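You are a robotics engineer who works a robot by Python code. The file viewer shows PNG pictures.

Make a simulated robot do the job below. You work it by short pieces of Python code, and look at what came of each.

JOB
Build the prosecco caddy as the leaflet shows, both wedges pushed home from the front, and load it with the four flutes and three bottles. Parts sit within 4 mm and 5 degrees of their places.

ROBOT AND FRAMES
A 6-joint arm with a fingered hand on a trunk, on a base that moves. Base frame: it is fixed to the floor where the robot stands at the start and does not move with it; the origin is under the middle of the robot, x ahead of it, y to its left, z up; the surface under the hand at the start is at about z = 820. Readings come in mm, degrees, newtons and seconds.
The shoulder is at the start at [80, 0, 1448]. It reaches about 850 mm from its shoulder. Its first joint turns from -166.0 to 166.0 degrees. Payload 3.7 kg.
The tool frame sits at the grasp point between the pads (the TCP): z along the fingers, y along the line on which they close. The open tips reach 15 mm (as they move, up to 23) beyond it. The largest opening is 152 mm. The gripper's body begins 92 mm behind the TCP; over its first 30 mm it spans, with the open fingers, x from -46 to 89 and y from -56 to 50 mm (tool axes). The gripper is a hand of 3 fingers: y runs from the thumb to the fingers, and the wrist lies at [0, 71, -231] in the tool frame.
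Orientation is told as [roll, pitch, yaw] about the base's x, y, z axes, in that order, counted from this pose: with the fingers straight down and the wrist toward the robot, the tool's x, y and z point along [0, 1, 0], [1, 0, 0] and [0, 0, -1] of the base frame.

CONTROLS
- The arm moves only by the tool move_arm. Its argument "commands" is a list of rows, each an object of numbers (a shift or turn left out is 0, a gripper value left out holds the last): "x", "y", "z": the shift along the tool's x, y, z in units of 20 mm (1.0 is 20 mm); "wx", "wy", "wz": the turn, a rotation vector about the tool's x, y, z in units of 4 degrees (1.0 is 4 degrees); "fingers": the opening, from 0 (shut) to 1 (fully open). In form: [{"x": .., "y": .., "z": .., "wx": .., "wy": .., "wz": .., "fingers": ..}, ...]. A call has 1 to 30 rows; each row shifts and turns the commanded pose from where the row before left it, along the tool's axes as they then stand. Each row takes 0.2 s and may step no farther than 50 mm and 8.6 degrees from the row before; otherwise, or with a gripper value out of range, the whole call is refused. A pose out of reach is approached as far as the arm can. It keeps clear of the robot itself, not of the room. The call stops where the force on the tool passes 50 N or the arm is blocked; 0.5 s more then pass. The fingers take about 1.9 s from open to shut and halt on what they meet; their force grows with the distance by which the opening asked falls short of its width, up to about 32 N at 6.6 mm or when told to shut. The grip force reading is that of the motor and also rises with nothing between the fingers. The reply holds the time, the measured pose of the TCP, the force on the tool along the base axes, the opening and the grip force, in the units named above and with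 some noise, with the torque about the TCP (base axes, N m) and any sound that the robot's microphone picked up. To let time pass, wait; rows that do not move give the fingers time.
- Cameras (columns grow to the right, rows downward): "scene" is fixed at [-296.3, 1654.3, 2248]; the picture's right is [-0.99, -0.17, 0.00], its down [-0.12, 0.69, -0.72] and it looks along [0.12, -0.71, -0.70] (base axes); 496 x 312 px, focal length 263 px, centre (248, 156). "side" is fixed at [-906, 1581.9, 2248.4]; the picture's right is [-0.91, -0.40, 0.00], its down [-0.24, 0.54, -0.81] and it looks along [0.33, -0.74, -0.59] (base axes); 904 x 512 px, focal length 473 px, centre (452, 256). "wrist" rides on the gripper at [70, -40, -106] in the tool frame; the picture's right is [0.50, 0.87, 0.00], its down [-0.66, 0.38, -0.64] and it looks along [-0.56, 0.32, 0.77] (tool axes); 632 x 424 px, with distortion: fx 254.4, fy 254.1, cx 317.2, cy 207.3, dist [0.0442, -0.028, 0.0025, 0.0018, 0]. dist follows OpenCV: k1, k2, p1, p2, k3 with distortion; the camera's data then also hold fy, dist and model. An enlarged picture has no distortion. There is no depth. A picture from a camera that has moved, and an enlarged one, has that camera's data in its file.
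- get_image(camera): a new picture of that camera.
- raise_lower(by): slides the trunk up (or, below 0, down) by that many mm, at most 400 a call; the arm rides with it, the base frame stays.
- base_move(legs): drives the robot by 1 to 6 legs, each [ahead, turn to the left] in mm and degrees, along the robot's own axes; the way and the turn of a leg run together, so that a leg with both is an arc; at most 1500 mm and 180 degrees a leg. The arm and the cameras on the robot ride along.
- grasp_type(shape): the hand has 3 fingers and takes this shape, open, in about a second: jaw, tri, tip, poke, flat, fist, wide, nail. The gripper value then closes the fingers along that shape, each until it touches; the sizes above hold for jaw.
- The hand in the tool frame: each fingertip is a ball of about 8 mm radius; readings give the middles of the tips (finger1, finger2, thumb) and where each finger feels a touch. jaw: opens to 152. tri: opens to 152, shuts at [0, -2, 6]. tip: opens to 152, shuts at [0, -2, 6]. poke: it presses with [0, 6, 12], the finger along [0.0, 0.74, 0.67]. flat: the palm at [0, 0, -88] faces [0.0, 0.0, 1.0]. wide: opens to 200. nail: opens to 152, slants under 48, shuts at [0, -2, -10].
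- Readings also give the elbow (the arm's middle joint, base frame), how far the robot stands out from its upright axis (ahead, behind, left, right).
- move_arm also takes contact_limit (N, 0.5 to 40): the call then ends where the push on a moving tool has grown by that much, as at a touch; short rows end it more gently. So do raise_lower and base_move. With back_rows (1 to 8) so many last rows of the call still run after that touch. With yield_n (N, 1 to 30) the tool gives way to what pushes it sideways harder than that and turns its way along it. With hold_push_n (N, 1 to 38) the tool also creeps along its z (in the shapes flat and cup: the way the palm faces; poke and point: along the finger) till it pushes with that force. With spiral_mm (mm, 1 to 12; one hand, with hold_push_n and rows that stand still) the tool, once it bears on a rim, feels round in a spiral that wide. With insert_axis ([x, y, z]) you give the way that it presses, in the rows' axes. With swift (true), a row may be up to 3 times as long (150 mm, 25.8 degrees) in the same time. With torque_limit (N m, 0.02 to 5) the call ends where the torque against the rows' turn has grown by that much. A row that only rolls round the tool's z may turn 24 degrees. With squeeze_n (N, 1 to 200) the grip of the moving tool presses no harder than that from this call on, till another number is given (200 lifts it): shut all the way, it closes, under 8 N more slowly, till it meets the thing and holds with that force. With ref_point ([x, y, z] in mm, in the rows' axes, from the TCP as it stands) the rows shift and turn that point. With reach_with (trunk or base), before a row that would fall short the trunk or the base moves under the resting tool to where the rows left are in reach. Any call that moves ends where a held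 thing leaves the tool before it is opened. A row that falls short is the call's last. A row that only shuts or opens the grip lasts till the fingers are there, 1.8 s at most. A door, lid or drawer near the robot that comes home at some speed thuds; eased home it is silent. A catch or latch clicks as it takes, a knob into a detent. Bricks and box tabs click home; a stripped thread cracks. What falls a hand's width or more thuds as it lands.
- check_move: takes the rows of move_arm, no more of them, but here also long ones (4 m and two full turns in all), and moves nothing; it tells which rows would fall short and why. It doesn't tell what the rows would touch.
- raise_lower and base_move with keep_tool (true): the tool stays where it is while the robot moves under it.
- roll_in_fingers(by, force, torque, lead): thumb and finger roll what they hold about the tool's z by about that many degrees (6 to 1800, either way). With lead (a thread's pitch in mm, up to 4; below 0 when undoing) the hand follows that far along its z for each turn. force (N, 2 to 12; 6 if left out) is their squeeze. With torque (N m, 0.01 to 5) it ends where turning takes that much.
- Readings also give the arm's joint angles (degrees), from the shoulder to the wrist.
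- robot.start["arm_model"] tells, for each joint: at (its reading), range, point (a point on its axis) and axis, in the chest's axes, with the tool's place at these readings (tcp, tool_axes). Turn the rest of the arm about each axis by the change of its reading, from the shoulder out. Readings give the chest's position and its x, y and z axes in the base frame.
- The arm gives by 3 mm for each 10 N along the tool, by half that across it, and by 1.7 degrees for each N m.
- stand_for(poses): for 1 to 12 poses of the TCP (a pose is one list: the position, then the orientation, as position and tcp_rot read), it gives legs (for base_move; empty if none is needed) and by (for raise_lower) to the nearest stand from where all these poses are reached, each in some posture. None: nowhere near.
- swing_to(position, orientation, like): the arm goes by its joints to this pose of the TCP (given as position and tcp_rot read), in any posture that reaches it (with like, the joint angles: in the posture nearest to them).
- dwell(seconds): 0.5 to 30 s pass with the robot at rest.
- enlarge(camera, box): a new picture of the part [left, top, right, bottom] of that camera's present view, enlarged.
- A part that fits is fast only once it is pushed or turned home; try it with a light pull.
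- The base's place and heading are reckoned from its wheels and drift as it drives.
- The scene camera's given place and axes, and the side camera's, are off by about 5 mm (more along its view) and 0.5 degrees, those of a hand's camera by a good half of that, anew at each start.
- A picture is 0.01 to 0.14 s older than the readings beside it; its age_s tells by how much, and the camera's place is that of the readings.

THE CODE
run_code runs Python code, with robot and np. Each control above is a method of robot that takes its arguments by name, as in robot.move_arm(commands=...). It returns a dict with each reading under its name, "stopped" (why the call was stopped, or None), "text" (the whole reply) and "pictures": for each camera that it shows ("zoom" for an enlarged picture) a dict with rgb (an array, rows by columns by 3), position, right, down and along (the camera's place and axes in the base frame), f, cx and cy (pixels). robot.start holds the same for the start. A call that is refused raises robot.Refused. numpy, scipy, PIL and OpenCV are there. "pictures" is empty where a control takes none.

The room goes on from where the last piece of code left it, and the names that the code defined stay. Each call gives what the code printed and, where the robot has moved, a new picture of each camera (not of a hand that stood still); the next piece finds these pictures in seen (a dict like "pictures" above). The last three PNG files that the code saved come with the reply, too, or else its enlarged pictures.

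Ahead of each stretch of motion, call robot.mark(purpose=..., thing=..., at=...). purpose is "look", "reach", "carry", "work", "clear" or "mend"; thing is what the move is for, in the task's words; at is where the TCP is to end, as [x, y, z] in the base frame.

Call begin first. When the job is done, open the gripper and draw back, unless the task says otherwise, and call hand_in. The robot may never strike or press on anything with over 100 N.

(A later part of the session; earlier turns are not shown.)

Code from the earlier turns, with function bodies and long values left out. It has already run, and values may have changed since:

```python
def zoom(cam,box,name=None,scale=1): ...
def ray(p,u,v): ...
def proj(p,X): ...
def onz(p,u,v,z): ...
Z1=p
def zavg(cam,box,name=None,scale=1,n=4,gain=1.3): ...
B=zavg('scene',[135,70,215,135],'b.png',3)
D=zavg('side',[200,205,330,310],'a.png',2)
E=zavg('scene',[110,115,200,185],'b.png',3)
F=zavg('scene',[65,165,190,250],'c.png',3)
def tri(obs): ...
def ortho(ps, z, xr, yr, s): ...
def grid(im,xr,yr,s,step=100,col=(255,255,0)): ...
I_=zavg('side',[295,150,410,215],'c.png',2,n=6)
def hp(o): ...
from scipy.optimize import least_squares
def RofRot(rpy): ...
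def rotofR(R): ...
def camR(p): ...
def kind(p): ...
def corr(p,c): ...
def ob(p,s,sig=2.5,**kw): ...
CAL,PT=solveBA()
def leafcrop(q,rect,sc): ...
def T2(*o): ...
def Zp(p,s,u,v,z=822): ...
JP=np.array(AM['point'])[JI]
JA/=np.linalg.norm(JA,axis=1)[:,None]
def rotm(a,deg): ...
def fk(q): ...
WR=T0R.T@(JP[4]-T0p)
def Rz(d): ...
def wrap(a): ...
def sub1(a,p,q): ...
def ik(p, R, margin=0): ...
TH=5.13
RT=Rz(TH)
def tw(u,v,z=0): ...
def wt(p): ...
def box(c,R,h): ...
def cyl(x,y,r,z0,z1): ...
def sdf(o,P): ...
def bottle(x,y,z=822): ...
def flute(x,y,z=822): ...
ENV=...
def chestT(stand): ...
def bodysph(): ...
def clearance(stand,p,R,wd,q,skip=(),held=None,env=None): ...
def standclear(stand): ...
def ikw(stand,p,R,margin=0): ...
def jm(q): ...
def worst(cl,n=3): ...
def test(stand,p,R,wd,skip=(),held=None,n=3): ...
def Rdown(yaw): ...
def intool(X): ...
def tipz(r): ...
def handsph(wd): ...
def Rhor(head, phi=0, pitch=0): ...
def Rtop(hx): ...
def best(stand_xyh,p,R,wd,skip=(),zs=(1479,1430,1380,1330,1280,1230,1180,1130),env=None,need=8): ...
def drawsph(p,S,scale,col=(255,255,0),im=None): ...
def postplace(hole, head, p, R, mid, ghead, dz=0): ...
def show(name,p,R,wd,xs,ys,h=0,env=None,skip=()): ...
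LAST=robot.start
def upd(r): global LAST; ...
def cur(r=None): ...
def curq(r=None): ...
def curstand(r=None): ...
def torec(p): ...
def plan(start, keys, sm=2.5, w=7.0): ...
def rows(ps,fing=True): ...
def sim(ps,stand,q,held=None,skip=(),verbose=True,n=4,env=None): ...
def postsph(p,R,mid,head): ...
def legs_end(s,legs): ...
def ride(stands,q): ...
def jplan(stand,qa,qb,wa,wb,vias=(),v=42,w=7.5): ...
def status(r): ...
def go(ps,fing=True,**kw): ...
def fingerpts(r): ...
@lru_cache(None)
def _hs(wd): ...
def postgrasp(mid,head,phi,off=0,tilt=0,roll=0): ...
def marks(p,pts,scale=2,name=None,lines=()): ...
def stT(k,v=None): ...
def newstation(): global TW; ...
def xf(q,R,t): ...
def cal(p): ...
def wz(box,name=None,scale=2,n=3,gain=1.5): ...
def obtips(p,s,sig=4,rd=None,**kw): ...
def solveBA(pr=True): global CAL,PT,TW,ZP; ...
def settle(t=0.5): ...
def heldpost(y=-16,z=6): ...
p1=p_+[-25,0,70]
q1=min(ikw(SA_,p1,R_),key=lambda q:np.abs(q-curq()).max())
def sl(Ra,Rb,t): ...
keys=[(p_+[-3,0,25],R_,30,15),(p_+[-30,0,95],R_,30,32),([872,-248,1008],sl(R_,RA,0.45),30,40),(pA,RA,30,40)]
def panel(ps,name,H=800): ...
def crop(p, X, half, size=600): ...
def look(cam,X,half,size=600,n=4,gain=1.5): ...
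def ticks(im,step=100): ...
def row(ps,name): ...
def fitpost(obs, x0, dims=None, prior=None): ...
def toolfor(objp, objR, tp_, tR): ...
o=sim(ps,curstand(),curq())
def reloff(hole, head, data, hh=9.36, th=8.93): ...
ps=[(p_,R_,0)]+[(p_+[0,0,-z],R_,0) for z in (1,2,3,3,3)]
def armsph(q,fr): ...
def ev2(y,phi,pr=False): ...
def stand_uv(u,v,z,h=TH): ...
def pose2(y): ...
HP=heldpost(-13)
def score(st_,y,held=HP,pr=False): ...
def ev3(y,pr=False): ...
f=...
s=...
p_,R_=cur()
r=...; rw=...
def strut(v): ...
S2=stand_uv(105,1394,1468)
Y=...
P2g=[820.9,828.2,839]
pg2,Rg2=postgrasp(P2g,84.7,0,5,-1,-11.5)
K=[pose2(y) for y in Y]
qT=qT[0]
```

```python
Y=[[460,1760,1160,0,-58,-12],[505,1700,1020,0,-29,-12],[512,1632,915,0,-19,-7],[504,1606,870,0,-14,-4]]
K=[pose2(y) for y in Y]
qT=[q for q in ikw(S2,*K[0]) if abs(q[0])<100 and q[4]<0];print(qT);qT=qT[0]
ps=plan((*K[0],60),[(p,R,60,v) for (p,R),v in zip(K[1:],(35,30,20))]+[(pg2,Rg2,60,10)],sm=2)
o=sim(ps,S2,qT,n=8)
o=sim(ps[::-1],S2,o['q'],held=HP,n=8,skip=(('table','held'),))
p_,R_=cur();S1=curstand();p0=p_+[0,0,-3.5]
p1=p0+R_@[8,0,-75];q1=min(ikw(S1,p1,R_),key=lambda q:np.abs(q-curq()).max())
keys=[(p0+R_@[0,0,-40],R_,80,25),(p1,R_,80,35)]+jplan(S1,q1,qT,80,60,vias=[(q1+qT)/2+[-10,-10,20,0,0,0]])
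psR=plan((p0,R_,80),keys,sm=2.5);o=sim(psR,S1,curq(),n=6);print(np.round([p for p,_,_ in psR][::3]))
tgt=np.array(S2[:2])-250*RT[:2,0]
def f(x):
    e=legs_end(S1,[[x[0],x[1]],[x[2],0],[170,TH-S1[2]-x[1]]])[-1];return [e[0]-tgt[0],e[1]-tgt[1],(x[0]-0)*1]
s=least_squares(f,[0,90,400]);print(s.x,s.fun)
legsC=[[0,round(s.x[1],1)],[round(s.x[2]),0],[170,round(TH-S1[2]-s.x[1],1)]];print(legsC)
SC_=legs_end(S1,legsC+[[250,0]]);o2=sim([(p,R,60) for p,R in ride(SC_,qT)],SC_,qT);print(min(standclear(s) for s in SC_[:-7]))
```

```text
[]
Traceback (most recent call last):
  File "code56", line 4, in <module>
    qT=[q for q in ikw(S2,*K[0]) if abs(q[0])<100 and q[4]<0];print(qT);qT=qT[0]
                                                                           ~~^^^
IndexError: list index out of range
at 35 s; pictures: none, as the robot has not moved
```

```python
for y in ([505,1700,1020,0,-29,-12],[505,1730,1040,0,-30,-15],[500,1780,1110,0,-42,-15],[490,1800,1140,0,-48,-14],[470,1820,1150,0,-52,-14],[460,1820,1150,0,-58,-14],[440,1840,1150,0,-56,-14],[440,1840,1150,10,-56,-14],[440,1840,1150,-10,-56,-14]):
    print(y,end=' ');score(S2,y,pr=True);print()
```

```text
[505, 1700, 1020, 0, -29, -12] 
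[505, 1730, 1040, 0, -30, -15] 16.1 [ 505 1730 1040    0  -30  -15] [ -48.   48.   50.    3. -113.   68.] [(('wall', 'held'), 45), (('wall', 'fing'), 52), (('column', 'arm'), 69)]

[500, 1780, 1110, 0, -42, -15] 11.7 [ 500 1780 1110    0  -42  -15] [ -56.   53.   51.   -6. -114.   74.] [(('wall', 'held'), 41), (('wall', 'fing'), 59), (('column', 'arm'), 69)]

[490, 1800, 1140, 0, -48, -14] 7.5 [ 490 1800 1140    0  -48  -14] [ -60.   54.   54.  -11. -115.   76.] [(('wall', 'held'), 49), (('column', 'arm'), 69), (('wall', 'fing'), 70)]

[470, 1820, 1150, 0, -52, -14] 15.2 [ 470 1820 1150    0  -52  -14] [ -64.   55.   52.  -15. -114.   80.] [(('wall', 'held'), 67), (('column', 'arm'), 69), (('leaflet', 'held'), 89)]

[460, 1820, 1150, 0, -58, -14] 20.4 [ 460 1820 1150    0  -58  -14] [ -67.   52.   54.  -20. -113.   81.] [(('column', 'arm'), 69), (('wall', 'held'), 73), (('leaflet', 'held'), 83)]

[440, 1840, 1150, 0, -56, -14] 27.9 [ 440 1840 1150    0  -56  -14] [ -69.   56.   48.  -18. -111.   85.] [(('column', 'arm'), 69), (('leaflet', 'held'), 89), (('wall', 'held'), 94)]

[440, 1840, 1150, 10, -56, -14] 7.2 [ 440 1840 1150   10  -56  -14] [ -69.   49.   62.  -20. -115.   72.] [(('column', 'arm'), 69), (('leaflet', 'held'), 91), (('wall', 'held'), 116)]

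[440, 1840, 1150, -10, -56, -14] 11.6 [ 440 1840 1150  -10  -56  -14] [ -68.   68.   21.  -15. -100.   98.] [(('column', 'arm'), 69), (('wall', 'held'), 74), (('leaflet', 'held'), 95)]
at 35 s; pictures: none, as the robot has not moved
```

```python
def qpose(st_,q,wd=60,v=35):
    p,R=ride([st_],np.array(q,float))[0];return (p,R,wd,v)
qT=np.array([-62,62,38,-8,-107,78.])
KQ=[qT,[-44,51,38,7,-107,64],[-35,41,40,10,-103,50],[-31,38,35,12,-94,42]]
for q in KQ: k=qpose(S2,q);print(wt(k[0]),rotofR(k[1]))
ps=plan(qpose(S2,qT)[:3],[qpose(S2,q,60,v) for q,v in zip(KQ[1:],(35,30,20))]+[(pg2,Rg2,60,10)],sm=2)
o=sim(ps,S2,qT,n=8)
o=sim(ps[::-1],S2,o['q'],held=HP,n=8,skip=(('table','held'),))
p_,R_=cur();S1=curstand();p0=p_+[0,0,-3.5]
p1=p0+R_@[8,0,-75];q1=min(ikw(S1,p1,R_),key=lambda q:np.abs(q-curq()).max())
keys=[(p0+R_@[0,0,-40],R_,80,25),(p1,R_,80,35)]+jplan(S1,q1,qT,80,60,vias=[(q1+qT)/2+[-10,-10,20,0,0,0]])
psR=plan((p0,R_,80),keys,sm=2.5);o=sim(psR,S1,curq(),n=6);print(np.round([p for p,_,_ in psR][::3]))
tgt=np.array(S2[:2])-250*RT[:2,0]
def f(x):
    e=legs_end(S1,[[0,x[0]],[x[1],0],[170,TH-S1[2]-x[0]]])[-1];return [e[0]-tgt[0],e[1]-tgt[1]]
s=least_squares(f,[90,400]);print(s.x,s.fun)
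legsC=[[0,round(s.x[0],1)],[round(s.x[1]),0],[170,round(TH-S1[2]-s.x[0],1)]];print(legsC)
SC_=legs_end(S1,legsC+[[250,0]]);o2=sim([(p,R,60) for p,R in ride(SC_,qT)],SC_,qT);print(min(standclear(s) for s in SC_[:-7]))
```

```text
[ 480.26 1841.65 1141.56] [-11.98 -45.71  -4.57]
[ 517.28 1713.87 1008.32] [-14.18 -24.82  -6.19]
[ 511.56 1641.09  920.47] [-10.53 -17.65  -4.33]
[ 507.49 1619.19  870.52] [ -5.44 -16.36  -4.63]
  rows 19 max step 4 jm 5 min|q5| 94 q0 [ -62.   62.   38.   -8. -107.   78.] q1 [-25.  36.  34.  15. -94.  34.]
   [('table/fing', 2, 19), ('leaflet/arm', 10, 19), ('leaflet/fing', 18, 19), ('wall/arm', 23, 19), ('wall/fing', 36, 8), ('wall/hand', 44, 19), ('leaflet/hand', 46, 19), ('column/arm', 69, 0)]
  rows 19 max step 4 jm 5 min|q5| 94 q0 [-25.  36.  34.  15. -94.  34.] q1 [ -62.   62.   38.   -8. -107.   78.]
   [('table/fing', 2, 0), ('leaflet/arm', 10, 0), ('leaflet/fing', 18, 0), ('wall/arm', 23, 0), ('legs/held', 24, 0), ('wall/fing', 36, 11), ('wall/held', 37, 12), ('leaflet/held', 44, 0)]
  rows 27 max step 6 jm 8 min|q5| 87 q0 [ 34.  14.  44.  92. -87. -32.] q1 [ -62.   62.   38.   -8. -107.   78.]
   [('mill/fing', -44, 14), ('postL/fing', 10, 1), ('postL/arm', 17, 14), ('plate/fing', 29, 8), ('mill/hand', 37, 14), ('postL/hand', 38, 13)]
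[[ 585. -107.  955.]
 [ 543. -111.  957.]
 [ 533.  -65.  950.]
 [ 555.   10.  928.]
 [ 566.   81.  909.]
 [ 574.  149.  901.]
 [ 582.  218.  920.]
 [ 583.  297.  979.]
 [ 562.  374. 1068.]
 [ 541.  410. 1122.]]
[ 98.34 445.32] [-0.  0.]
[[0, np.float64(98.3)], [445, 0], [170, np.float64(-87.2)]]
  rows 50 max step 0 jm 9 min|q5| 107 q0 [ -62.   62.   38.   -8. -107.   78.] q1 [ -62.   62.   38.   -8. -107.   78.]
   [('column/arm', 69, 31), ('wall/fing', 77, 50), ('green1/fing', 103, 1), ('green1/hand', 126, 0)]
157.52188763988187
at 35 s; pictures: none, as the robot has not moved
```

```python
pT,RT_=ride([S1],qT)[0]
keys=[(p0+R_@[0,0,-40],R_,80,25),(p0+R_@[20,0,-85],R_,80,35),([500,20,1060],sl(R_,RT_,0.25),70,45),([535,230,1110],sl(R_,RT_,0.62),60,45),(pT,RT_,60,45)]
psR=plan((p0,R_,80),keys,sm=2.5);o=sim(psR,S1,curq(),n=6);print(np.round(o['qs'][::3]) if o else '')
tgt=np.array(S2[:2])-200*RT[:2,0]
def f(x):
    e=legs_end(S1,[[50,x[0]],[x[1],0],[110,TH-S1[2]-x[0]]])[-1];return [e[0]-tgt[0],e[1]-tgt[1]]
s=least_squares(f,[90,400])
legsC=[[50,float(round(s.x[0],1))],[round(s.x[1]),0],[110,float(round(TH-S1[2]-s.x[0],1))]];print(legsC)
SC_=legs_end(S1,legsC);o2=sim([(p,R,60) for p,R in ride(SC_,qT)],SC_,qT);print(min(standclear(s) for s in SC_))
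```

```text
NO IK at 16 of 21 [ 538.  319. 1116.] last q [ -52.   26.  107.   -4. -114.   72.]

[[50, 92.5], [465, 0], [110, -81.3]]
  rows 41 max step 0 jm 9 min|q5| 107 q0 [ -62.   62.   38.   -8. -107.   78.] q1 [ -62.   62.   38.   -8. -107.   78.]
   [('column/arm', 69, 14), ('green1/fing', 98, 2), ('green1/hand', 125, 0), ('blade/fing', 148, 0)]
129.06627544816672
at 35 s; pictures: none, as the robot has not moved
```

```python
p1=p0+R_@[20,0,-85];q1=min(ikw(S1,p1,R_),key=lambda q:np.abs(q-curq()).max());print(q1)
for vias in ([[30,15,100,85,-70,10],[-25,50,70,25,-85,60]],[[25,20,95,85,-75,5],[-30,55,65,25,-90,55]]):
    keys=[(p0+R_@[0,0,-40],R_,80,25),(p1,R_,80,35)]+jplan(S1,q1,qT,80,60,vias=vias,v=45)
    psR=plan((p0,R_,80),keys,sm=2.5);o=sim(psR,S1,curq(),n=6);print(np.round([p for p,_,_ in psR][::3]).tolist())
```

```text
[ 47.6    0.22  67.83  86.08 -98.66 -22.24]
  rows 26 max step 7 jm 9 min|q5| 83 q0 [ 34.  14.  44.  92. -87. -32.] q1 [ -62.   62.   38.   -8. -107.   78.]
   [('postL/hand', -23, 10), ('postL/fing', -19, 7), ('plate/fing', 33, 0), ('postL/arm', 53, 12), ('plate/hand', 54, 0), ('table/fing', 63, 0)]
[[585.0, -107.0, 955.0], [543.0, -112.0, 959.0], [551.0, -134.0, 1011.0], [655.0, -103.0, 1069.0], [730.0, -3.0, 1095.0], [758.0, 123.0, 1100.0], [734.0, 247.0, 1099.0], [660.0, 348.0, 1103.0], [566.0, 401.0, 1117.0]]
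  rows 26 max step 8 jm 9 min|q5| 86 q0 [ 34.  14.  44.  92. -87. -32.] q1 [ -62.   62.   38.   -8. -107.   78.]
   [('postL/hand', -26, 10), ('postL/fing', -6, 7), ('plate/fing', 33, 0), ('postL/arm', 49, 12), ('plate/hand', 54, 0), ('table/fing', 63, 0)]
[[585.0, -107.0, 955.0], [543.0, -112.0, 959.0], [555.0, -126.0, 1014.0], [657.0, -83.0, 1073.0], [728.0, 18.0, 1102.0], [756.0, 145.0, 1111.0], [730.0, 270.0, 1110.0], [655.0, 363.0, 1111.0], [565.0, 405.0, 1119.0]]
at 35 s; pictures: none, as the robot has not moved
```

```python
for vias in ([[22,2,98,85,-88,5],[-45,35,85,25,-92,55]],[[28,0,105,88,-90,10],[-40,35,90,35,-88,55]]):
    keys=[(p0+R_@[0,0,-40],R_,80,25),(p1,R_,80,35)]+jplan(S1,q1,qT,80,60,vias=vias,v=45)
    psR=plan((p0,R_,80),keys,sm=2.5);o=sim(psR,S1,curq(),n=6);print(np.round([p for p,_,_ in psR][::3]).tolist())
```

```text
rows 24 max step 8 jm 9 min|q5| 87 q0 [ 34.  14.  44.  92. -87. -32.] q1 [ -62.   62.   38.   -8. -107.   78.]
   [('postL/fing', -1, 7), ('plate/fing', 33, 0), ('postL/arm', 42, 11), ('postL/hand', 51, 11), ('plate/hand', 54, 0), ('table/fing', 63, 0)]
[[585.0, -107.0, 955.0], [544.0, -112.0, 959.0], [542.0, -76.0, 999.0], [603.0, 30.0, 1015.0], [633.0, 148.0, 1014.0], [635.0, 269.0, 1019.0], [606.0, 365.0, 1045.0], [563.0, 409.0, 1091.0], [541.0, 410.0, 1122.0]]
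  rows 24 max step 9 jm 9 min|q5| 87 q0 [ 34.  14.  44.  92. -87. -32.] q1 [ -62.   62.   38.   -8. -107.   78.]
   [('postL/fing', -9, 7), ('plate/fing', 33, 0), ('postL/hand', 46, 9), ('postL/arm', 50, 11), ('plate/hand', 54, 0), ('table/fing', 63, 0)]
[[585.0, -107.0, 955.0], [542.0, -112.0, 960.0], [546.0, -81.0, 1014.0], [613.0, 25.0, 1043.0], [649.0, 150.0, 1047.0], [649.0, 280.0, 1051.0], [613.0, 377.0, 1066.0], [566.0, 412.0, 1098.0], [541.0, 410.0, 1122.0]]
at 35 s; pictures: none, as the robot has not moved
```

```python
p2=np.array([492,10,1020]);R2=sl(R_,RT_,0.15);q2=min(ikw(S1,p2,R2),key=lambda q:np.abs(q-curq()).max());print(q2)
keys=[(p0+R_@[0,0,-40],R_,80,25),(p0+R_@[12,-8,-85],R_,80,35),(p2,R2,74,45)]+jplan(S1,q2,qT,74,60,vias=[(q2+qT)/2+[-5,3,15,0,5,5]],v=45)
psR=plan((p0,R_,80),keys,sm=2.5);o=sim(psR,S1,curq(),n=6);print(np.round([p for p,_,_ in psR][::3]).tolist())
```

```text
[ 23.66 -19.75 107.9   75.29 -76.61  -1.55]
  rows 24 max step 14 jm 9 min|q5| 78 q0 [ 34.  14.  44.  92. -87. -32.] q1 [ -62.   62.   38.   -8. -107.   78.]
   [('postL/fing', 10, 1), ('column/arm', 31, 8), ('plate/fing', 33, 0), ('mill/fing', 33, 13), ('plate/hand', 54, 0), ('table/fing', 63, 0)]
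[[585.0, -107.0, 955.0], [544.0, -110.0, 957.0], [496.0, -48.0, 994.0], [524.0, 39.0, 1004.0], [586.0, 114.0, 978.0], [626.0, 209.0, 975.0], [624.0, 307.0, 1007.0], [579.0, 382.0, 1073.0], [541.0, 410.0, 1122.0]]
at 35 s; pictures: none, as the robot has not moved
```

```python
keys=[(p0+R_@[0,0,-40],R_,80,25),(p0+R_@[12,-8,-85],R_,80,35),(p2,R2,74,45)]+jplan(S1,q2,qT,74,60,vias=[(q2+qT)/2+[-5,8,22,0,8,5]],v=45)
psR=plan((p0,R_,80),keys,sm=2.5);o=sim(psR,S1,curq(),n=6)
if o and o['cl']>8:
    robot.mark(purpose='clear',thing='first post',at=torec(p0+R_@[12,-8,-85]))
    r=upd(robot.move_arm(commands=rows([(p_,R_,0),(p_+[0,0,-2],R_,0),(p0,R_,0)],False)+[{'fingers':80/152}]));status(r);print(r['fingertips'],r.get('touch'))
    if not r['stopped'] and r['width']>70:
        r=go(psR[:7])
        if not r['stopped']:
            robot.mark(purpose='reach',thing='second post',at=torec(psR[-1][0]))
            r=go(psR[6:])
```

```text
rows 23 max step 14 jm 9 min|q5| 77 q0 [ 34.  14.  44.  92. -87. -32.] q1 [ -62.   62.   38.   -8. -107.   78.]
   [('postL/fing', 10, 1), ('column/arm', 33, 7), ('plate/fing', 33, 0), ('plate/hand', 54, 0), ('table/fing', 63, 0), ('mill/fing', 68, 10)]
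stop: None | p [ 585.5 -106.   953.6] rot [ 89.9  -0.2 -84.1] w 82.4 g 0.1 F [0.5, -0.4, -0.5] T [-0.01, 0.0, -0.02] q [ 34.  14.  43.  92. -86. -33.] stand [  41.3   12.4   -6.  1448. ]
[[41.1, 24.2, 5.7], [-41.1, 24.2, 6.7], [-0.5, -50.8, 5.7]] None
stop: None | p [498.2 -42.5 997. ] rot [ 84.7  -6.8 -82.8] w 76.3 g 0.1 F [-0.3, -0.6, -0.7] T [0.03, 0.01, 0.02] q [ 36. -12.  92.  82. -87. -12.] stand [  41.3   10.5   -6.  1448.3]
  err [ 2.6 -0.6  0.3] [-0.  -0.   0.2]
stop: None | p [ 539.6  409.8 1122.2] rot [-11.9 -46.1 -15.9] w 59.3 g 0.0 F [-1.6, -0.3, -0.4] T [0.02, 0.03, -0.03] q [ -62.   61.   39.   -8. -108.   78.] stand [  42.1   11.7   -6.  1448.3]
  err [-1.7 -0.2  0.6] [-0.1 -0.4 -0.2]
at 43 s; pictures: scene, wrist, side
```

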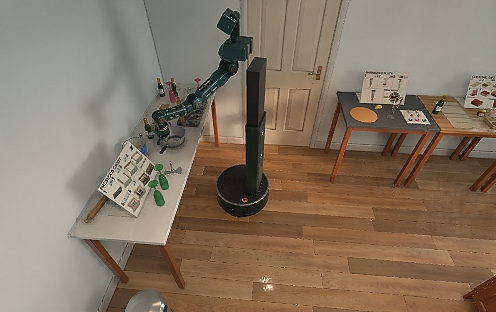

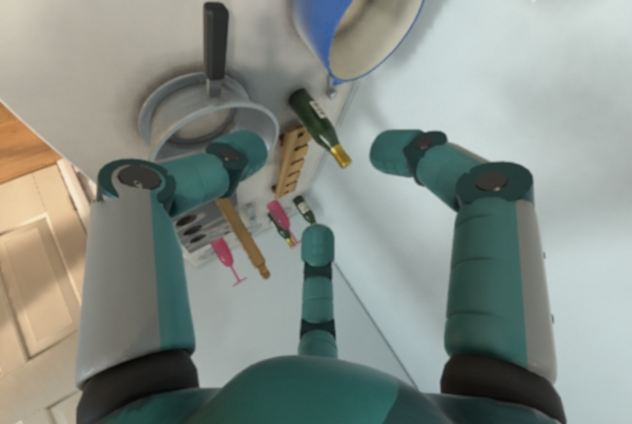

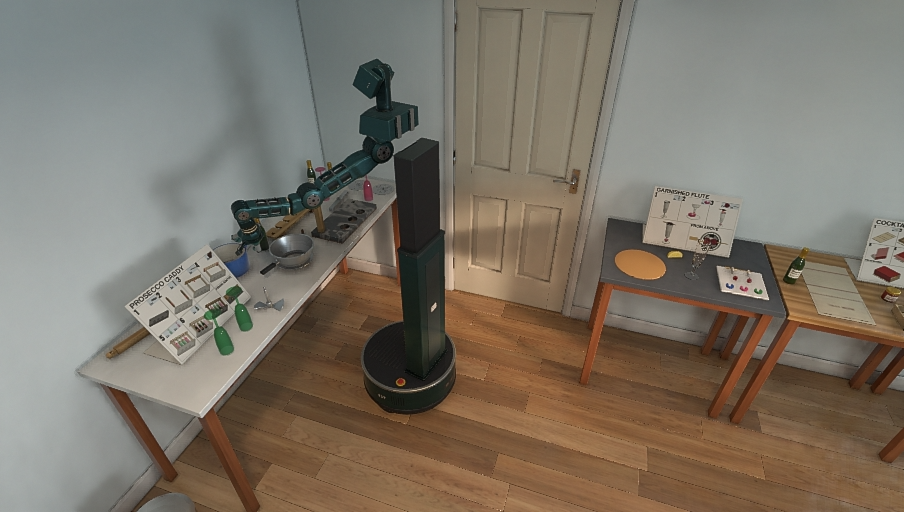

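```python
Wq=wz([120,0,440,290]);marks(Wq,{},2,'a.png')
SC_=legs_end(curstand(),legsC);o2=sim([(p,R,60) for p,R in ride(SC_,curq())],SC_,curq())
robot.mark(purpose='reach',thing='second post',at=torec(ride(SC_,curq())[-1][0]))
r=upd(robot.base_move(legs=legsC));r=settle();newstation()
p_,R_=cur()
G6=look('side',p_+[0,0,30],130,900,n=2);H6=look('scene',p_+[0,0,30],130,900,n=2)
def tipsw(): p,R=cur();return {k:p+R@np.array(t) for k,t in zip(('f1','f2','th'),LAST['fingertips'])}
row([marks(G6,tipsw(),1),marks(H6,tipsw(),1)],'b.png')
W11=wz([0,0,632,424]);marks(W11,PT,2,'c.png')
```

```text
rows 41 max step 0 jm 8 min|q5| 108 q0 [ -62.   61.   39.   -8. -108.   78.] q1 [ -62.   61.   39.   -8. -108.   78.]
   [('column/arm', 69, 1), ('green1/fing', 99, 2), ('green1/hand', 125, 0), ('blade/fing', 148, 0)]
stop: None | p [ 544.8 1077.9 1120.8] rot [-11.9 -46.1  -2.8] w 59.3 g 0.1 F [-0.1, 0.7, 0.2] T [-0.03, -0.04, 0.01] q [ -62.   61.   40.   -8. -108.   78.] stand [ 150.5  579.3    7.1 1448.1]
at 54 s; pictures: scene, wrist, side, a.png, b.png, c.png
```

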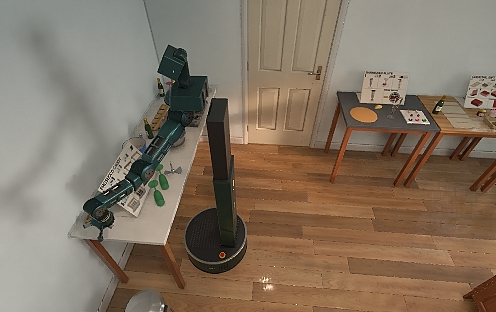

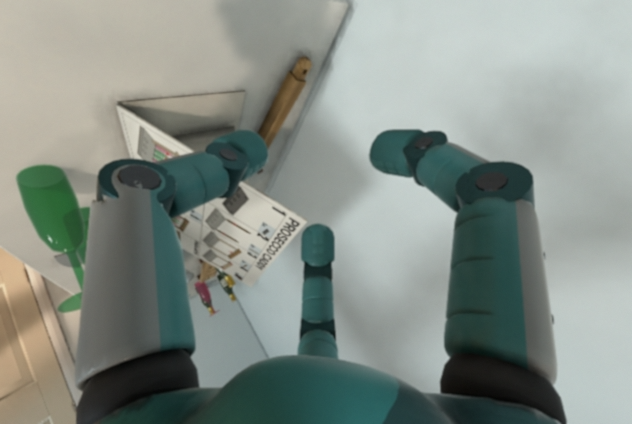

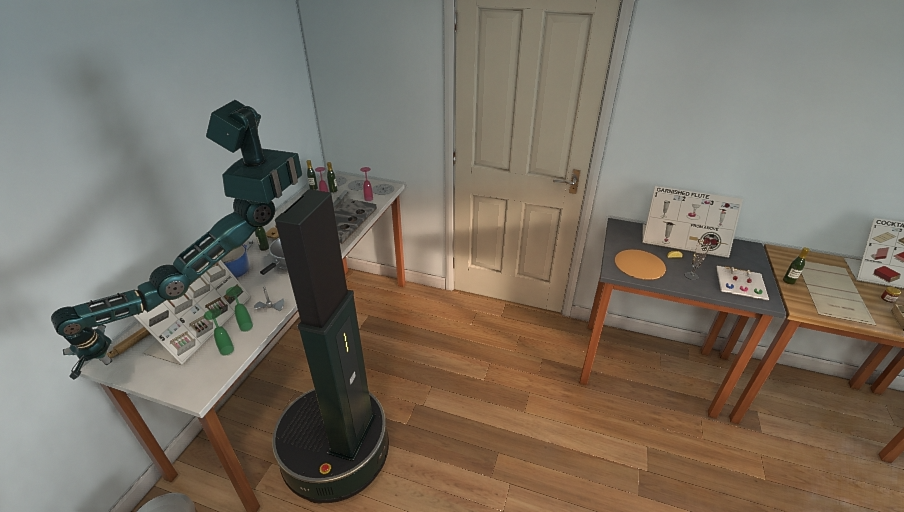

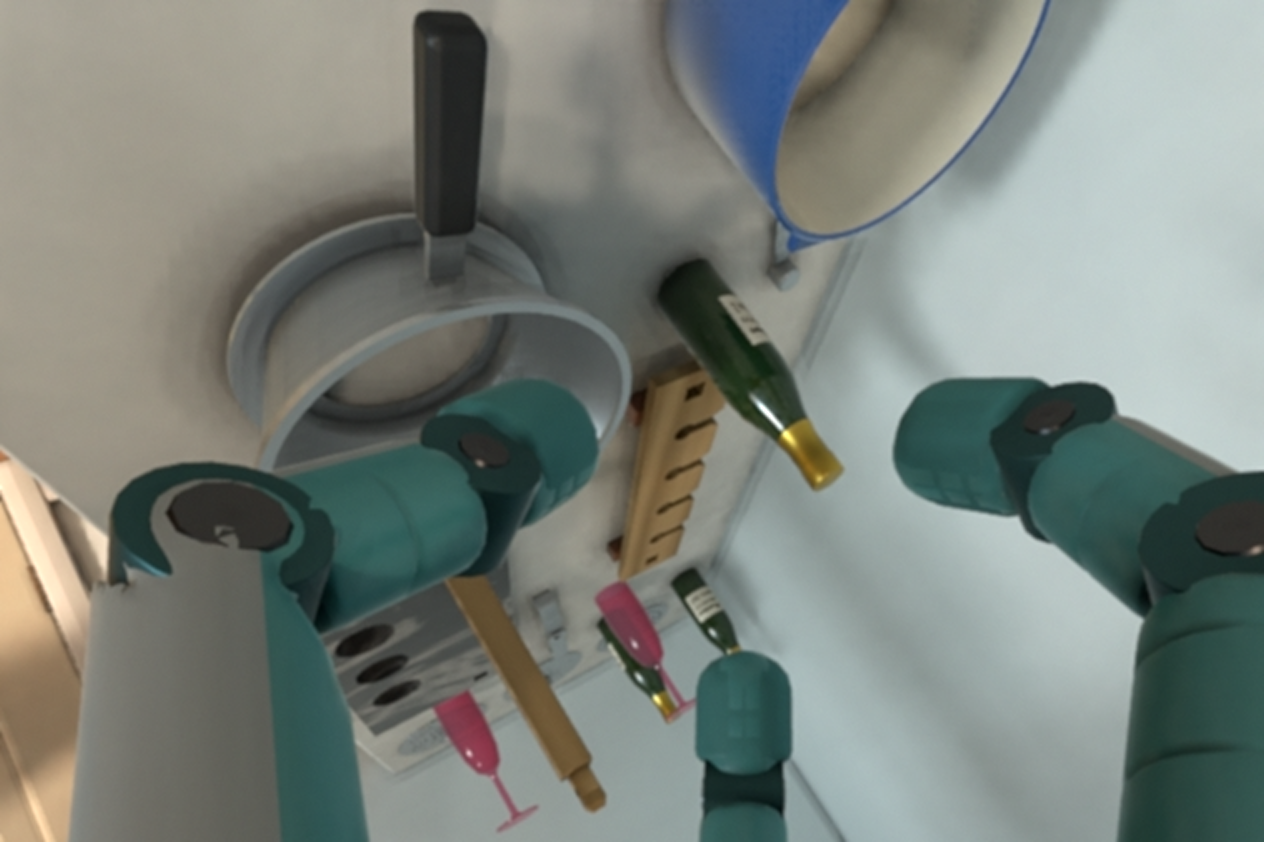

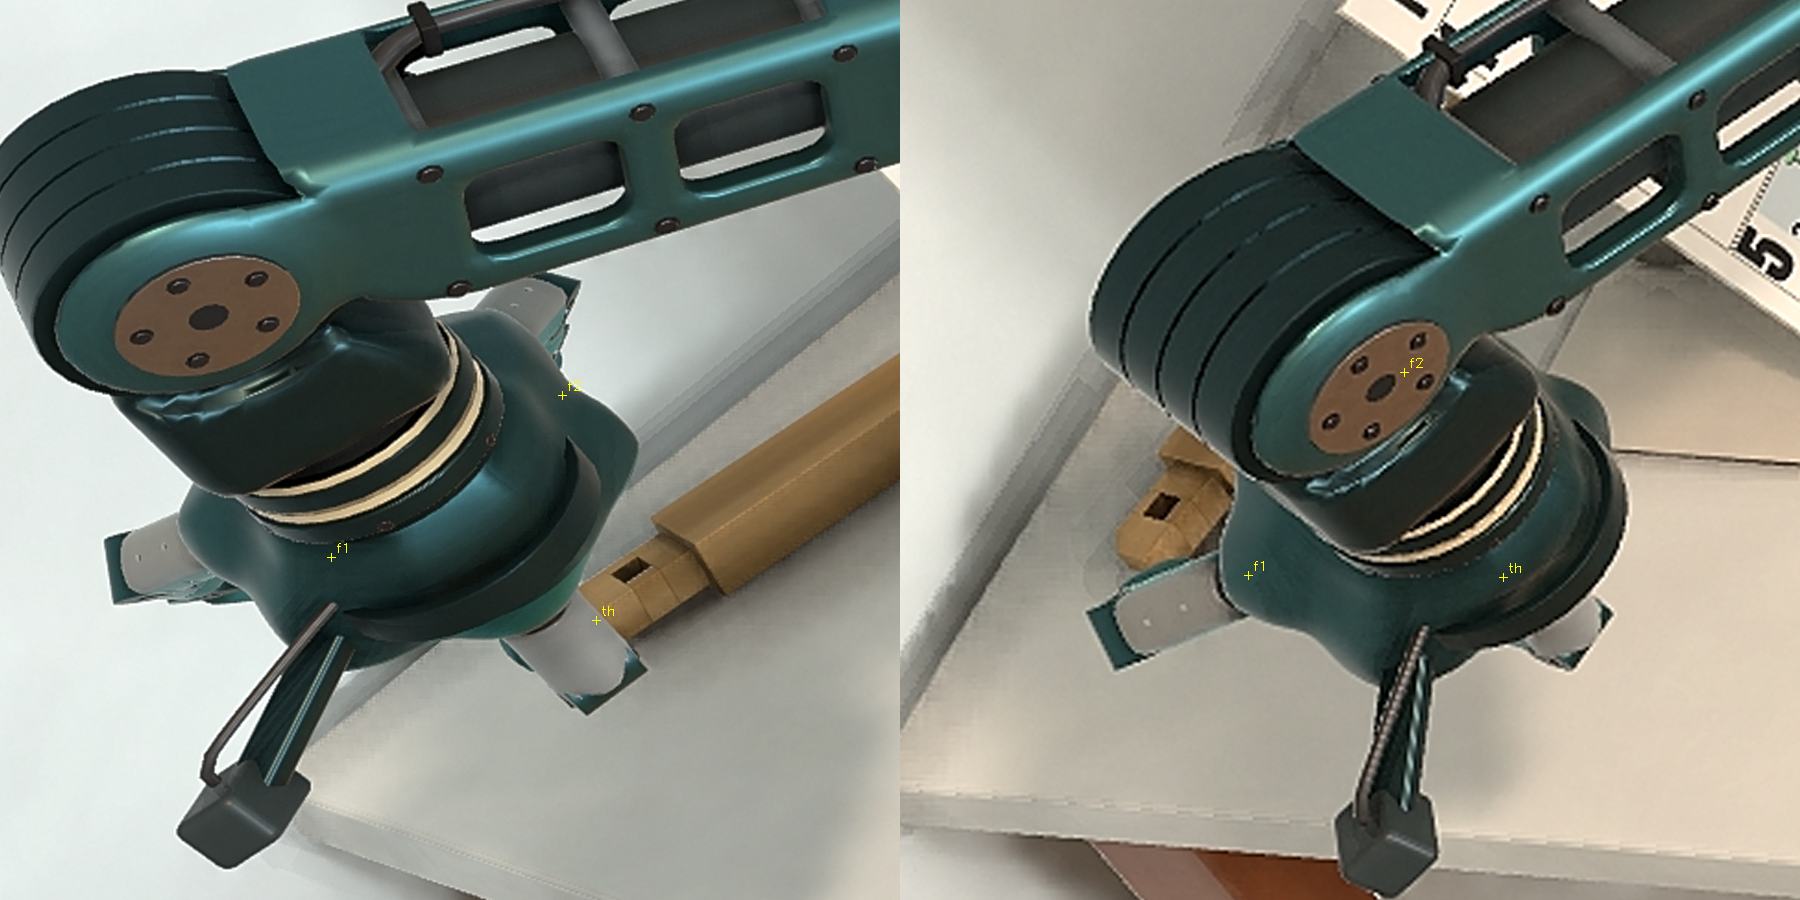

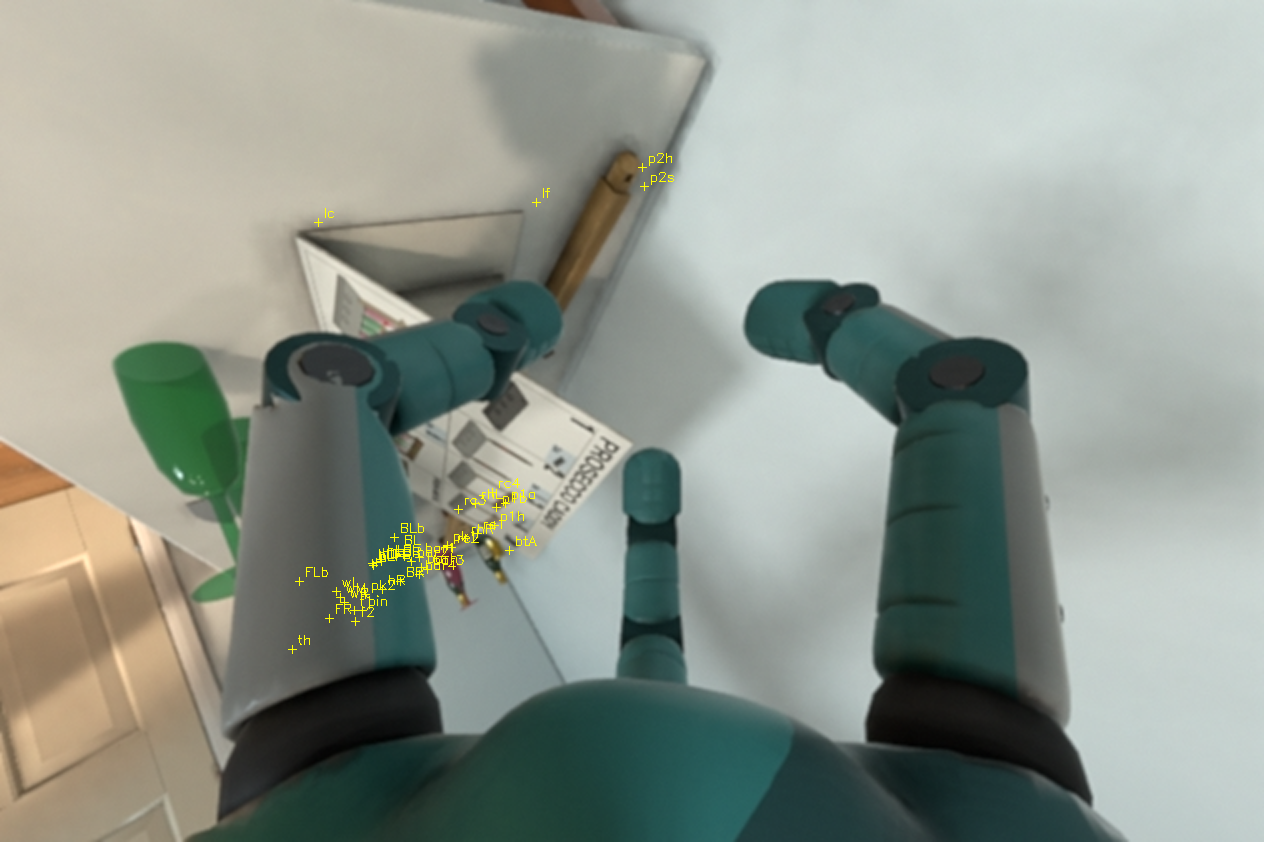

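```python
W12=wz([100,0,380,200],'a.png');W13=wz([160,160,350,330],'b.png')
```

```text
at 54 s; pictures: a.png, b.png
```

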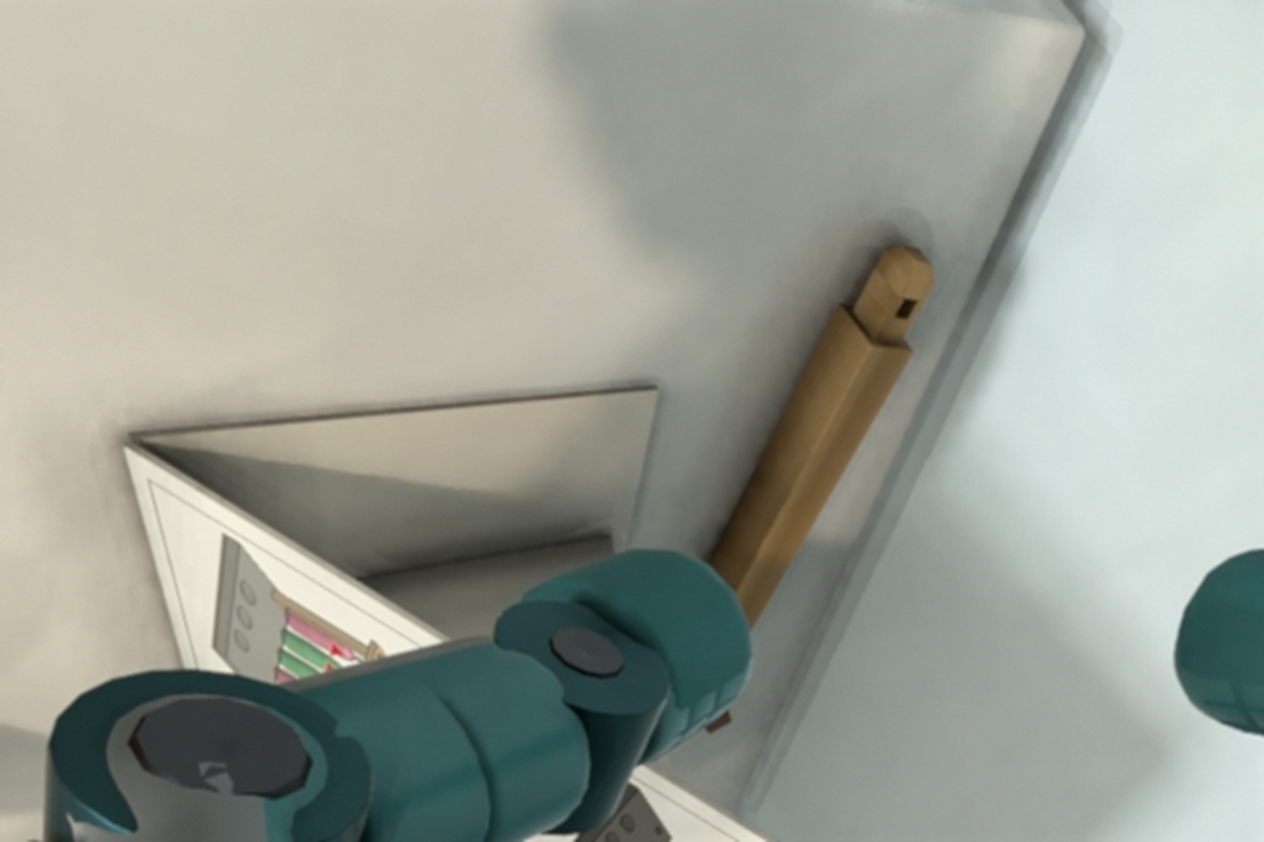

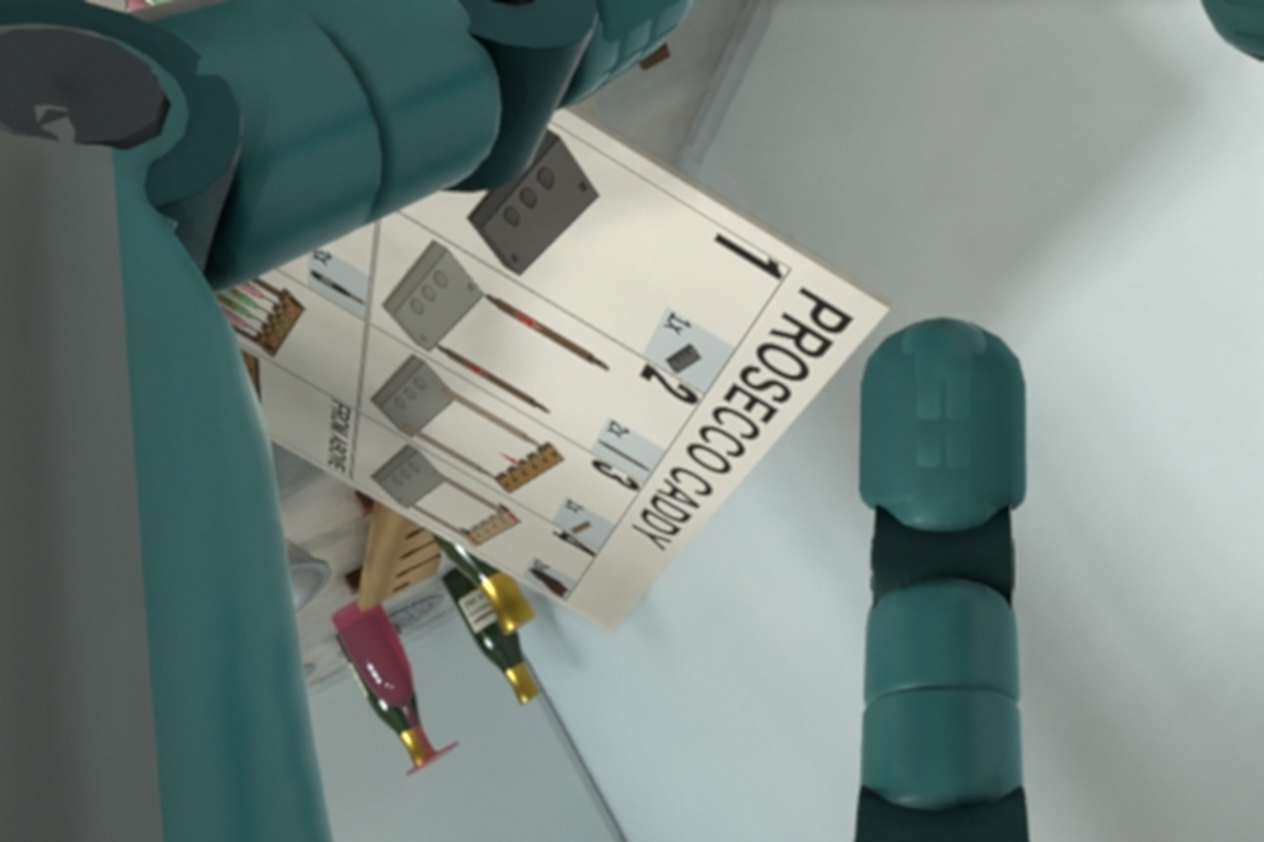

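```python
ob(W12,2,3,lf=(657,388),p2h=(907,309),p2s=(913,349),lc=(126,446))
ob(W13,2,3,lTL=(888,309),lTR=(611,630),btB=(527,698))
ob(Z1,1,1.2,lTL=(213,262));ob(F,3,2,lTL=(415,273));ob(D,2,2,lTR=(343,380));ob(E,3,2,lTR=(386,348));ob(I_,2,2,btB=(215,172));ob(B,3,2,btB=(504,124))
solveBA()
print(np.round(curstand(),1),wt([*curstand()[:2],0]))
for k in ('lTL','lTR','lf','lc','p2h','p2s'): print(k,PT[k],wt(PT[k]))
print('wedge2',Zp(W12,2,720,722,835),wt(Zp(W12,2,720,722,835)),wt(Zp(W12,2,720,722,825)))
print('gusset',wt(Zp(W12,2,611,535,825)),wt(Zp(W12,2,365,580,825)))
X,r_=T2((G6,1,208,317),(H6,1,483,388));q=curq();fr=fk(q)[2];c,Rc=chestT(curstand());w_=Rc@(fr[2][0]@JP[4]+fr[2][1])+c;ax=Rc@fr[3][0]@JA[4];print('hub',X-w_,(X-w_)@ax,X-w_-ax*((X-w_)@ax),r_)
```

```text
bar1 side  [ 0.54 -2.01]
BLb scene  [0.47 2.59]
lTR wrist 3 [ 0.5  -2.98]
btB scene  [ 2.62 -0.2 ]
tip 1 side [-3.22  0.66]
cost 40.6 406 {'plate': np.float64(852.4728509300224), 'table': np.float64(822.4011748765706), 'rail': np.float64(852.4273912442527)} 
 {'side': array([-1.81, -2.53,  0.13, -0.27,  0.21,  0.  ]), 'scene': array([ 1.06, -2.25, -6.15, -0.05, -0.13, -0.17]), 'wrist': array([-0.88,  0.99,  1.64, -0.19,  0.03, -0.2 ])} 
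 {0: array([0., 0., 0.]), 1: array([11.28, -4.47,  0.24]), 2: array([ 2.74, -0.23,  0.1 ]), 3: array([15.42,  9.87,  0.25])}
[ 164.   589.3    7.2 1448.1] [-184.96 1406.44    0.  ]
lTL [ 694.23  889.1  1086.09] [ 369.93 1657.66 1086.09]
lTR [ 734.91  466.76 1081.87] [ 372.68 1233.38 1081.87]
lf [736.29 892.78 824.16] [ 412.16 1657.56  824.16]
lc [546.89 875.59 825.56] [ 221.98 1657.38  825.56]
p2h [834.33 950.07 842.81] [ 514.93 1705.86  842.81]
p2s [842.17 933.57 850.1 ] [ 521.26 1688.73  850.1 ]
wedge2 [854.63 628.55 835.  ] [ 506.39 1383.81  835.  ] [ 516.85 1365.46  825.  ]
gusset [ 403.43 1573.79  825.  ] [ 291.32 1573.85  825.  ]
hub [-33.17   9.62  -3.82] -34.54274755680117 [-1.5  -3.27  1.08] 0.0
at 54 s; pictures: none, as the robot has not moved
```

```python
lTL,lTR,lBL=np.array([696,888.5,1085]),np.array([735.4,467,1083]),np.array([547.5,875,824])
ex=(lTL-lTR)/np.linalg.norm(lTL-lTR);ey=lTL-lBL;ey-=ex*(ex@ey);hl=np.linalg.norm(ey);ey/=hl
ENV['leaflet'][0]=box((lTL+lTR)/2-ey*hl/2,np.stack([ex,ey,np.cross(ex,ey)],1),[212,hl/2,3])
EL={k:ENV[k] for k in ('wall','leaflet','green1','green2','pot')}
legsD=[[206,-2]];SD=legs_end(curstand(),legsD);print(wt([*SD[-1][:2],0]),standclear(SD[-1]))
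o2=sim([(p,R,60) for p,R in ride(SD,curq())],SD,curq())
robot.mark(purpose='reach',thing='second post',at=torec(ride(SD,curq())[-1][0]))
r=upd(robot.base_move(legs=legsD));r=settle();newstation()
W14=wz([0,0,400,290]);marks(W14,{k:PT[k] for k in ('lTL','lTR','lf','lc','p2h','p2s','btB')},2,'a.png')
def hubpos(side=-1):
    q=curq();fr=fk(q)[2];c,Rc=chestT(curstand());p,R=cur();return p+R@WR+side*34.5*(Rc@fr[3][0]@JA[4])
G7=look('side',hubpos(),60,600,n=2);H7=look('scene',hubpos(),60,600,n=2);row([G7,H7],'b.png')
```

```text
[  20.99 1410.38    0.  ] 42.91907732986533
  rows 5 max step 0 jm 8 min|q5| 108 q0 [ -62.   61.   40.   -8. -108.   78.] q1 [ -62.   61.   40.   -8. -108.   78.]
   [('column/arm', 69, 1), ('wall/fing', 84, 5), ('wall/hand', 153, 5), ('leaflet/fing', 170, 2)]
stop: None | p [ 773.  1094.1 1121.8] rot [-11.9 -46.   -4.9] w 59.3 g 0.0 F [-0.2, -1.0, 0.1] T [0.01, 0.03, -0.01] q [ -62.   61.   40.   -8. -108.   78.] stand [ 359.4  610.9    5.  1448.3]
at 56 s; pictures: scene, wrist, side, a.png, b.png
```

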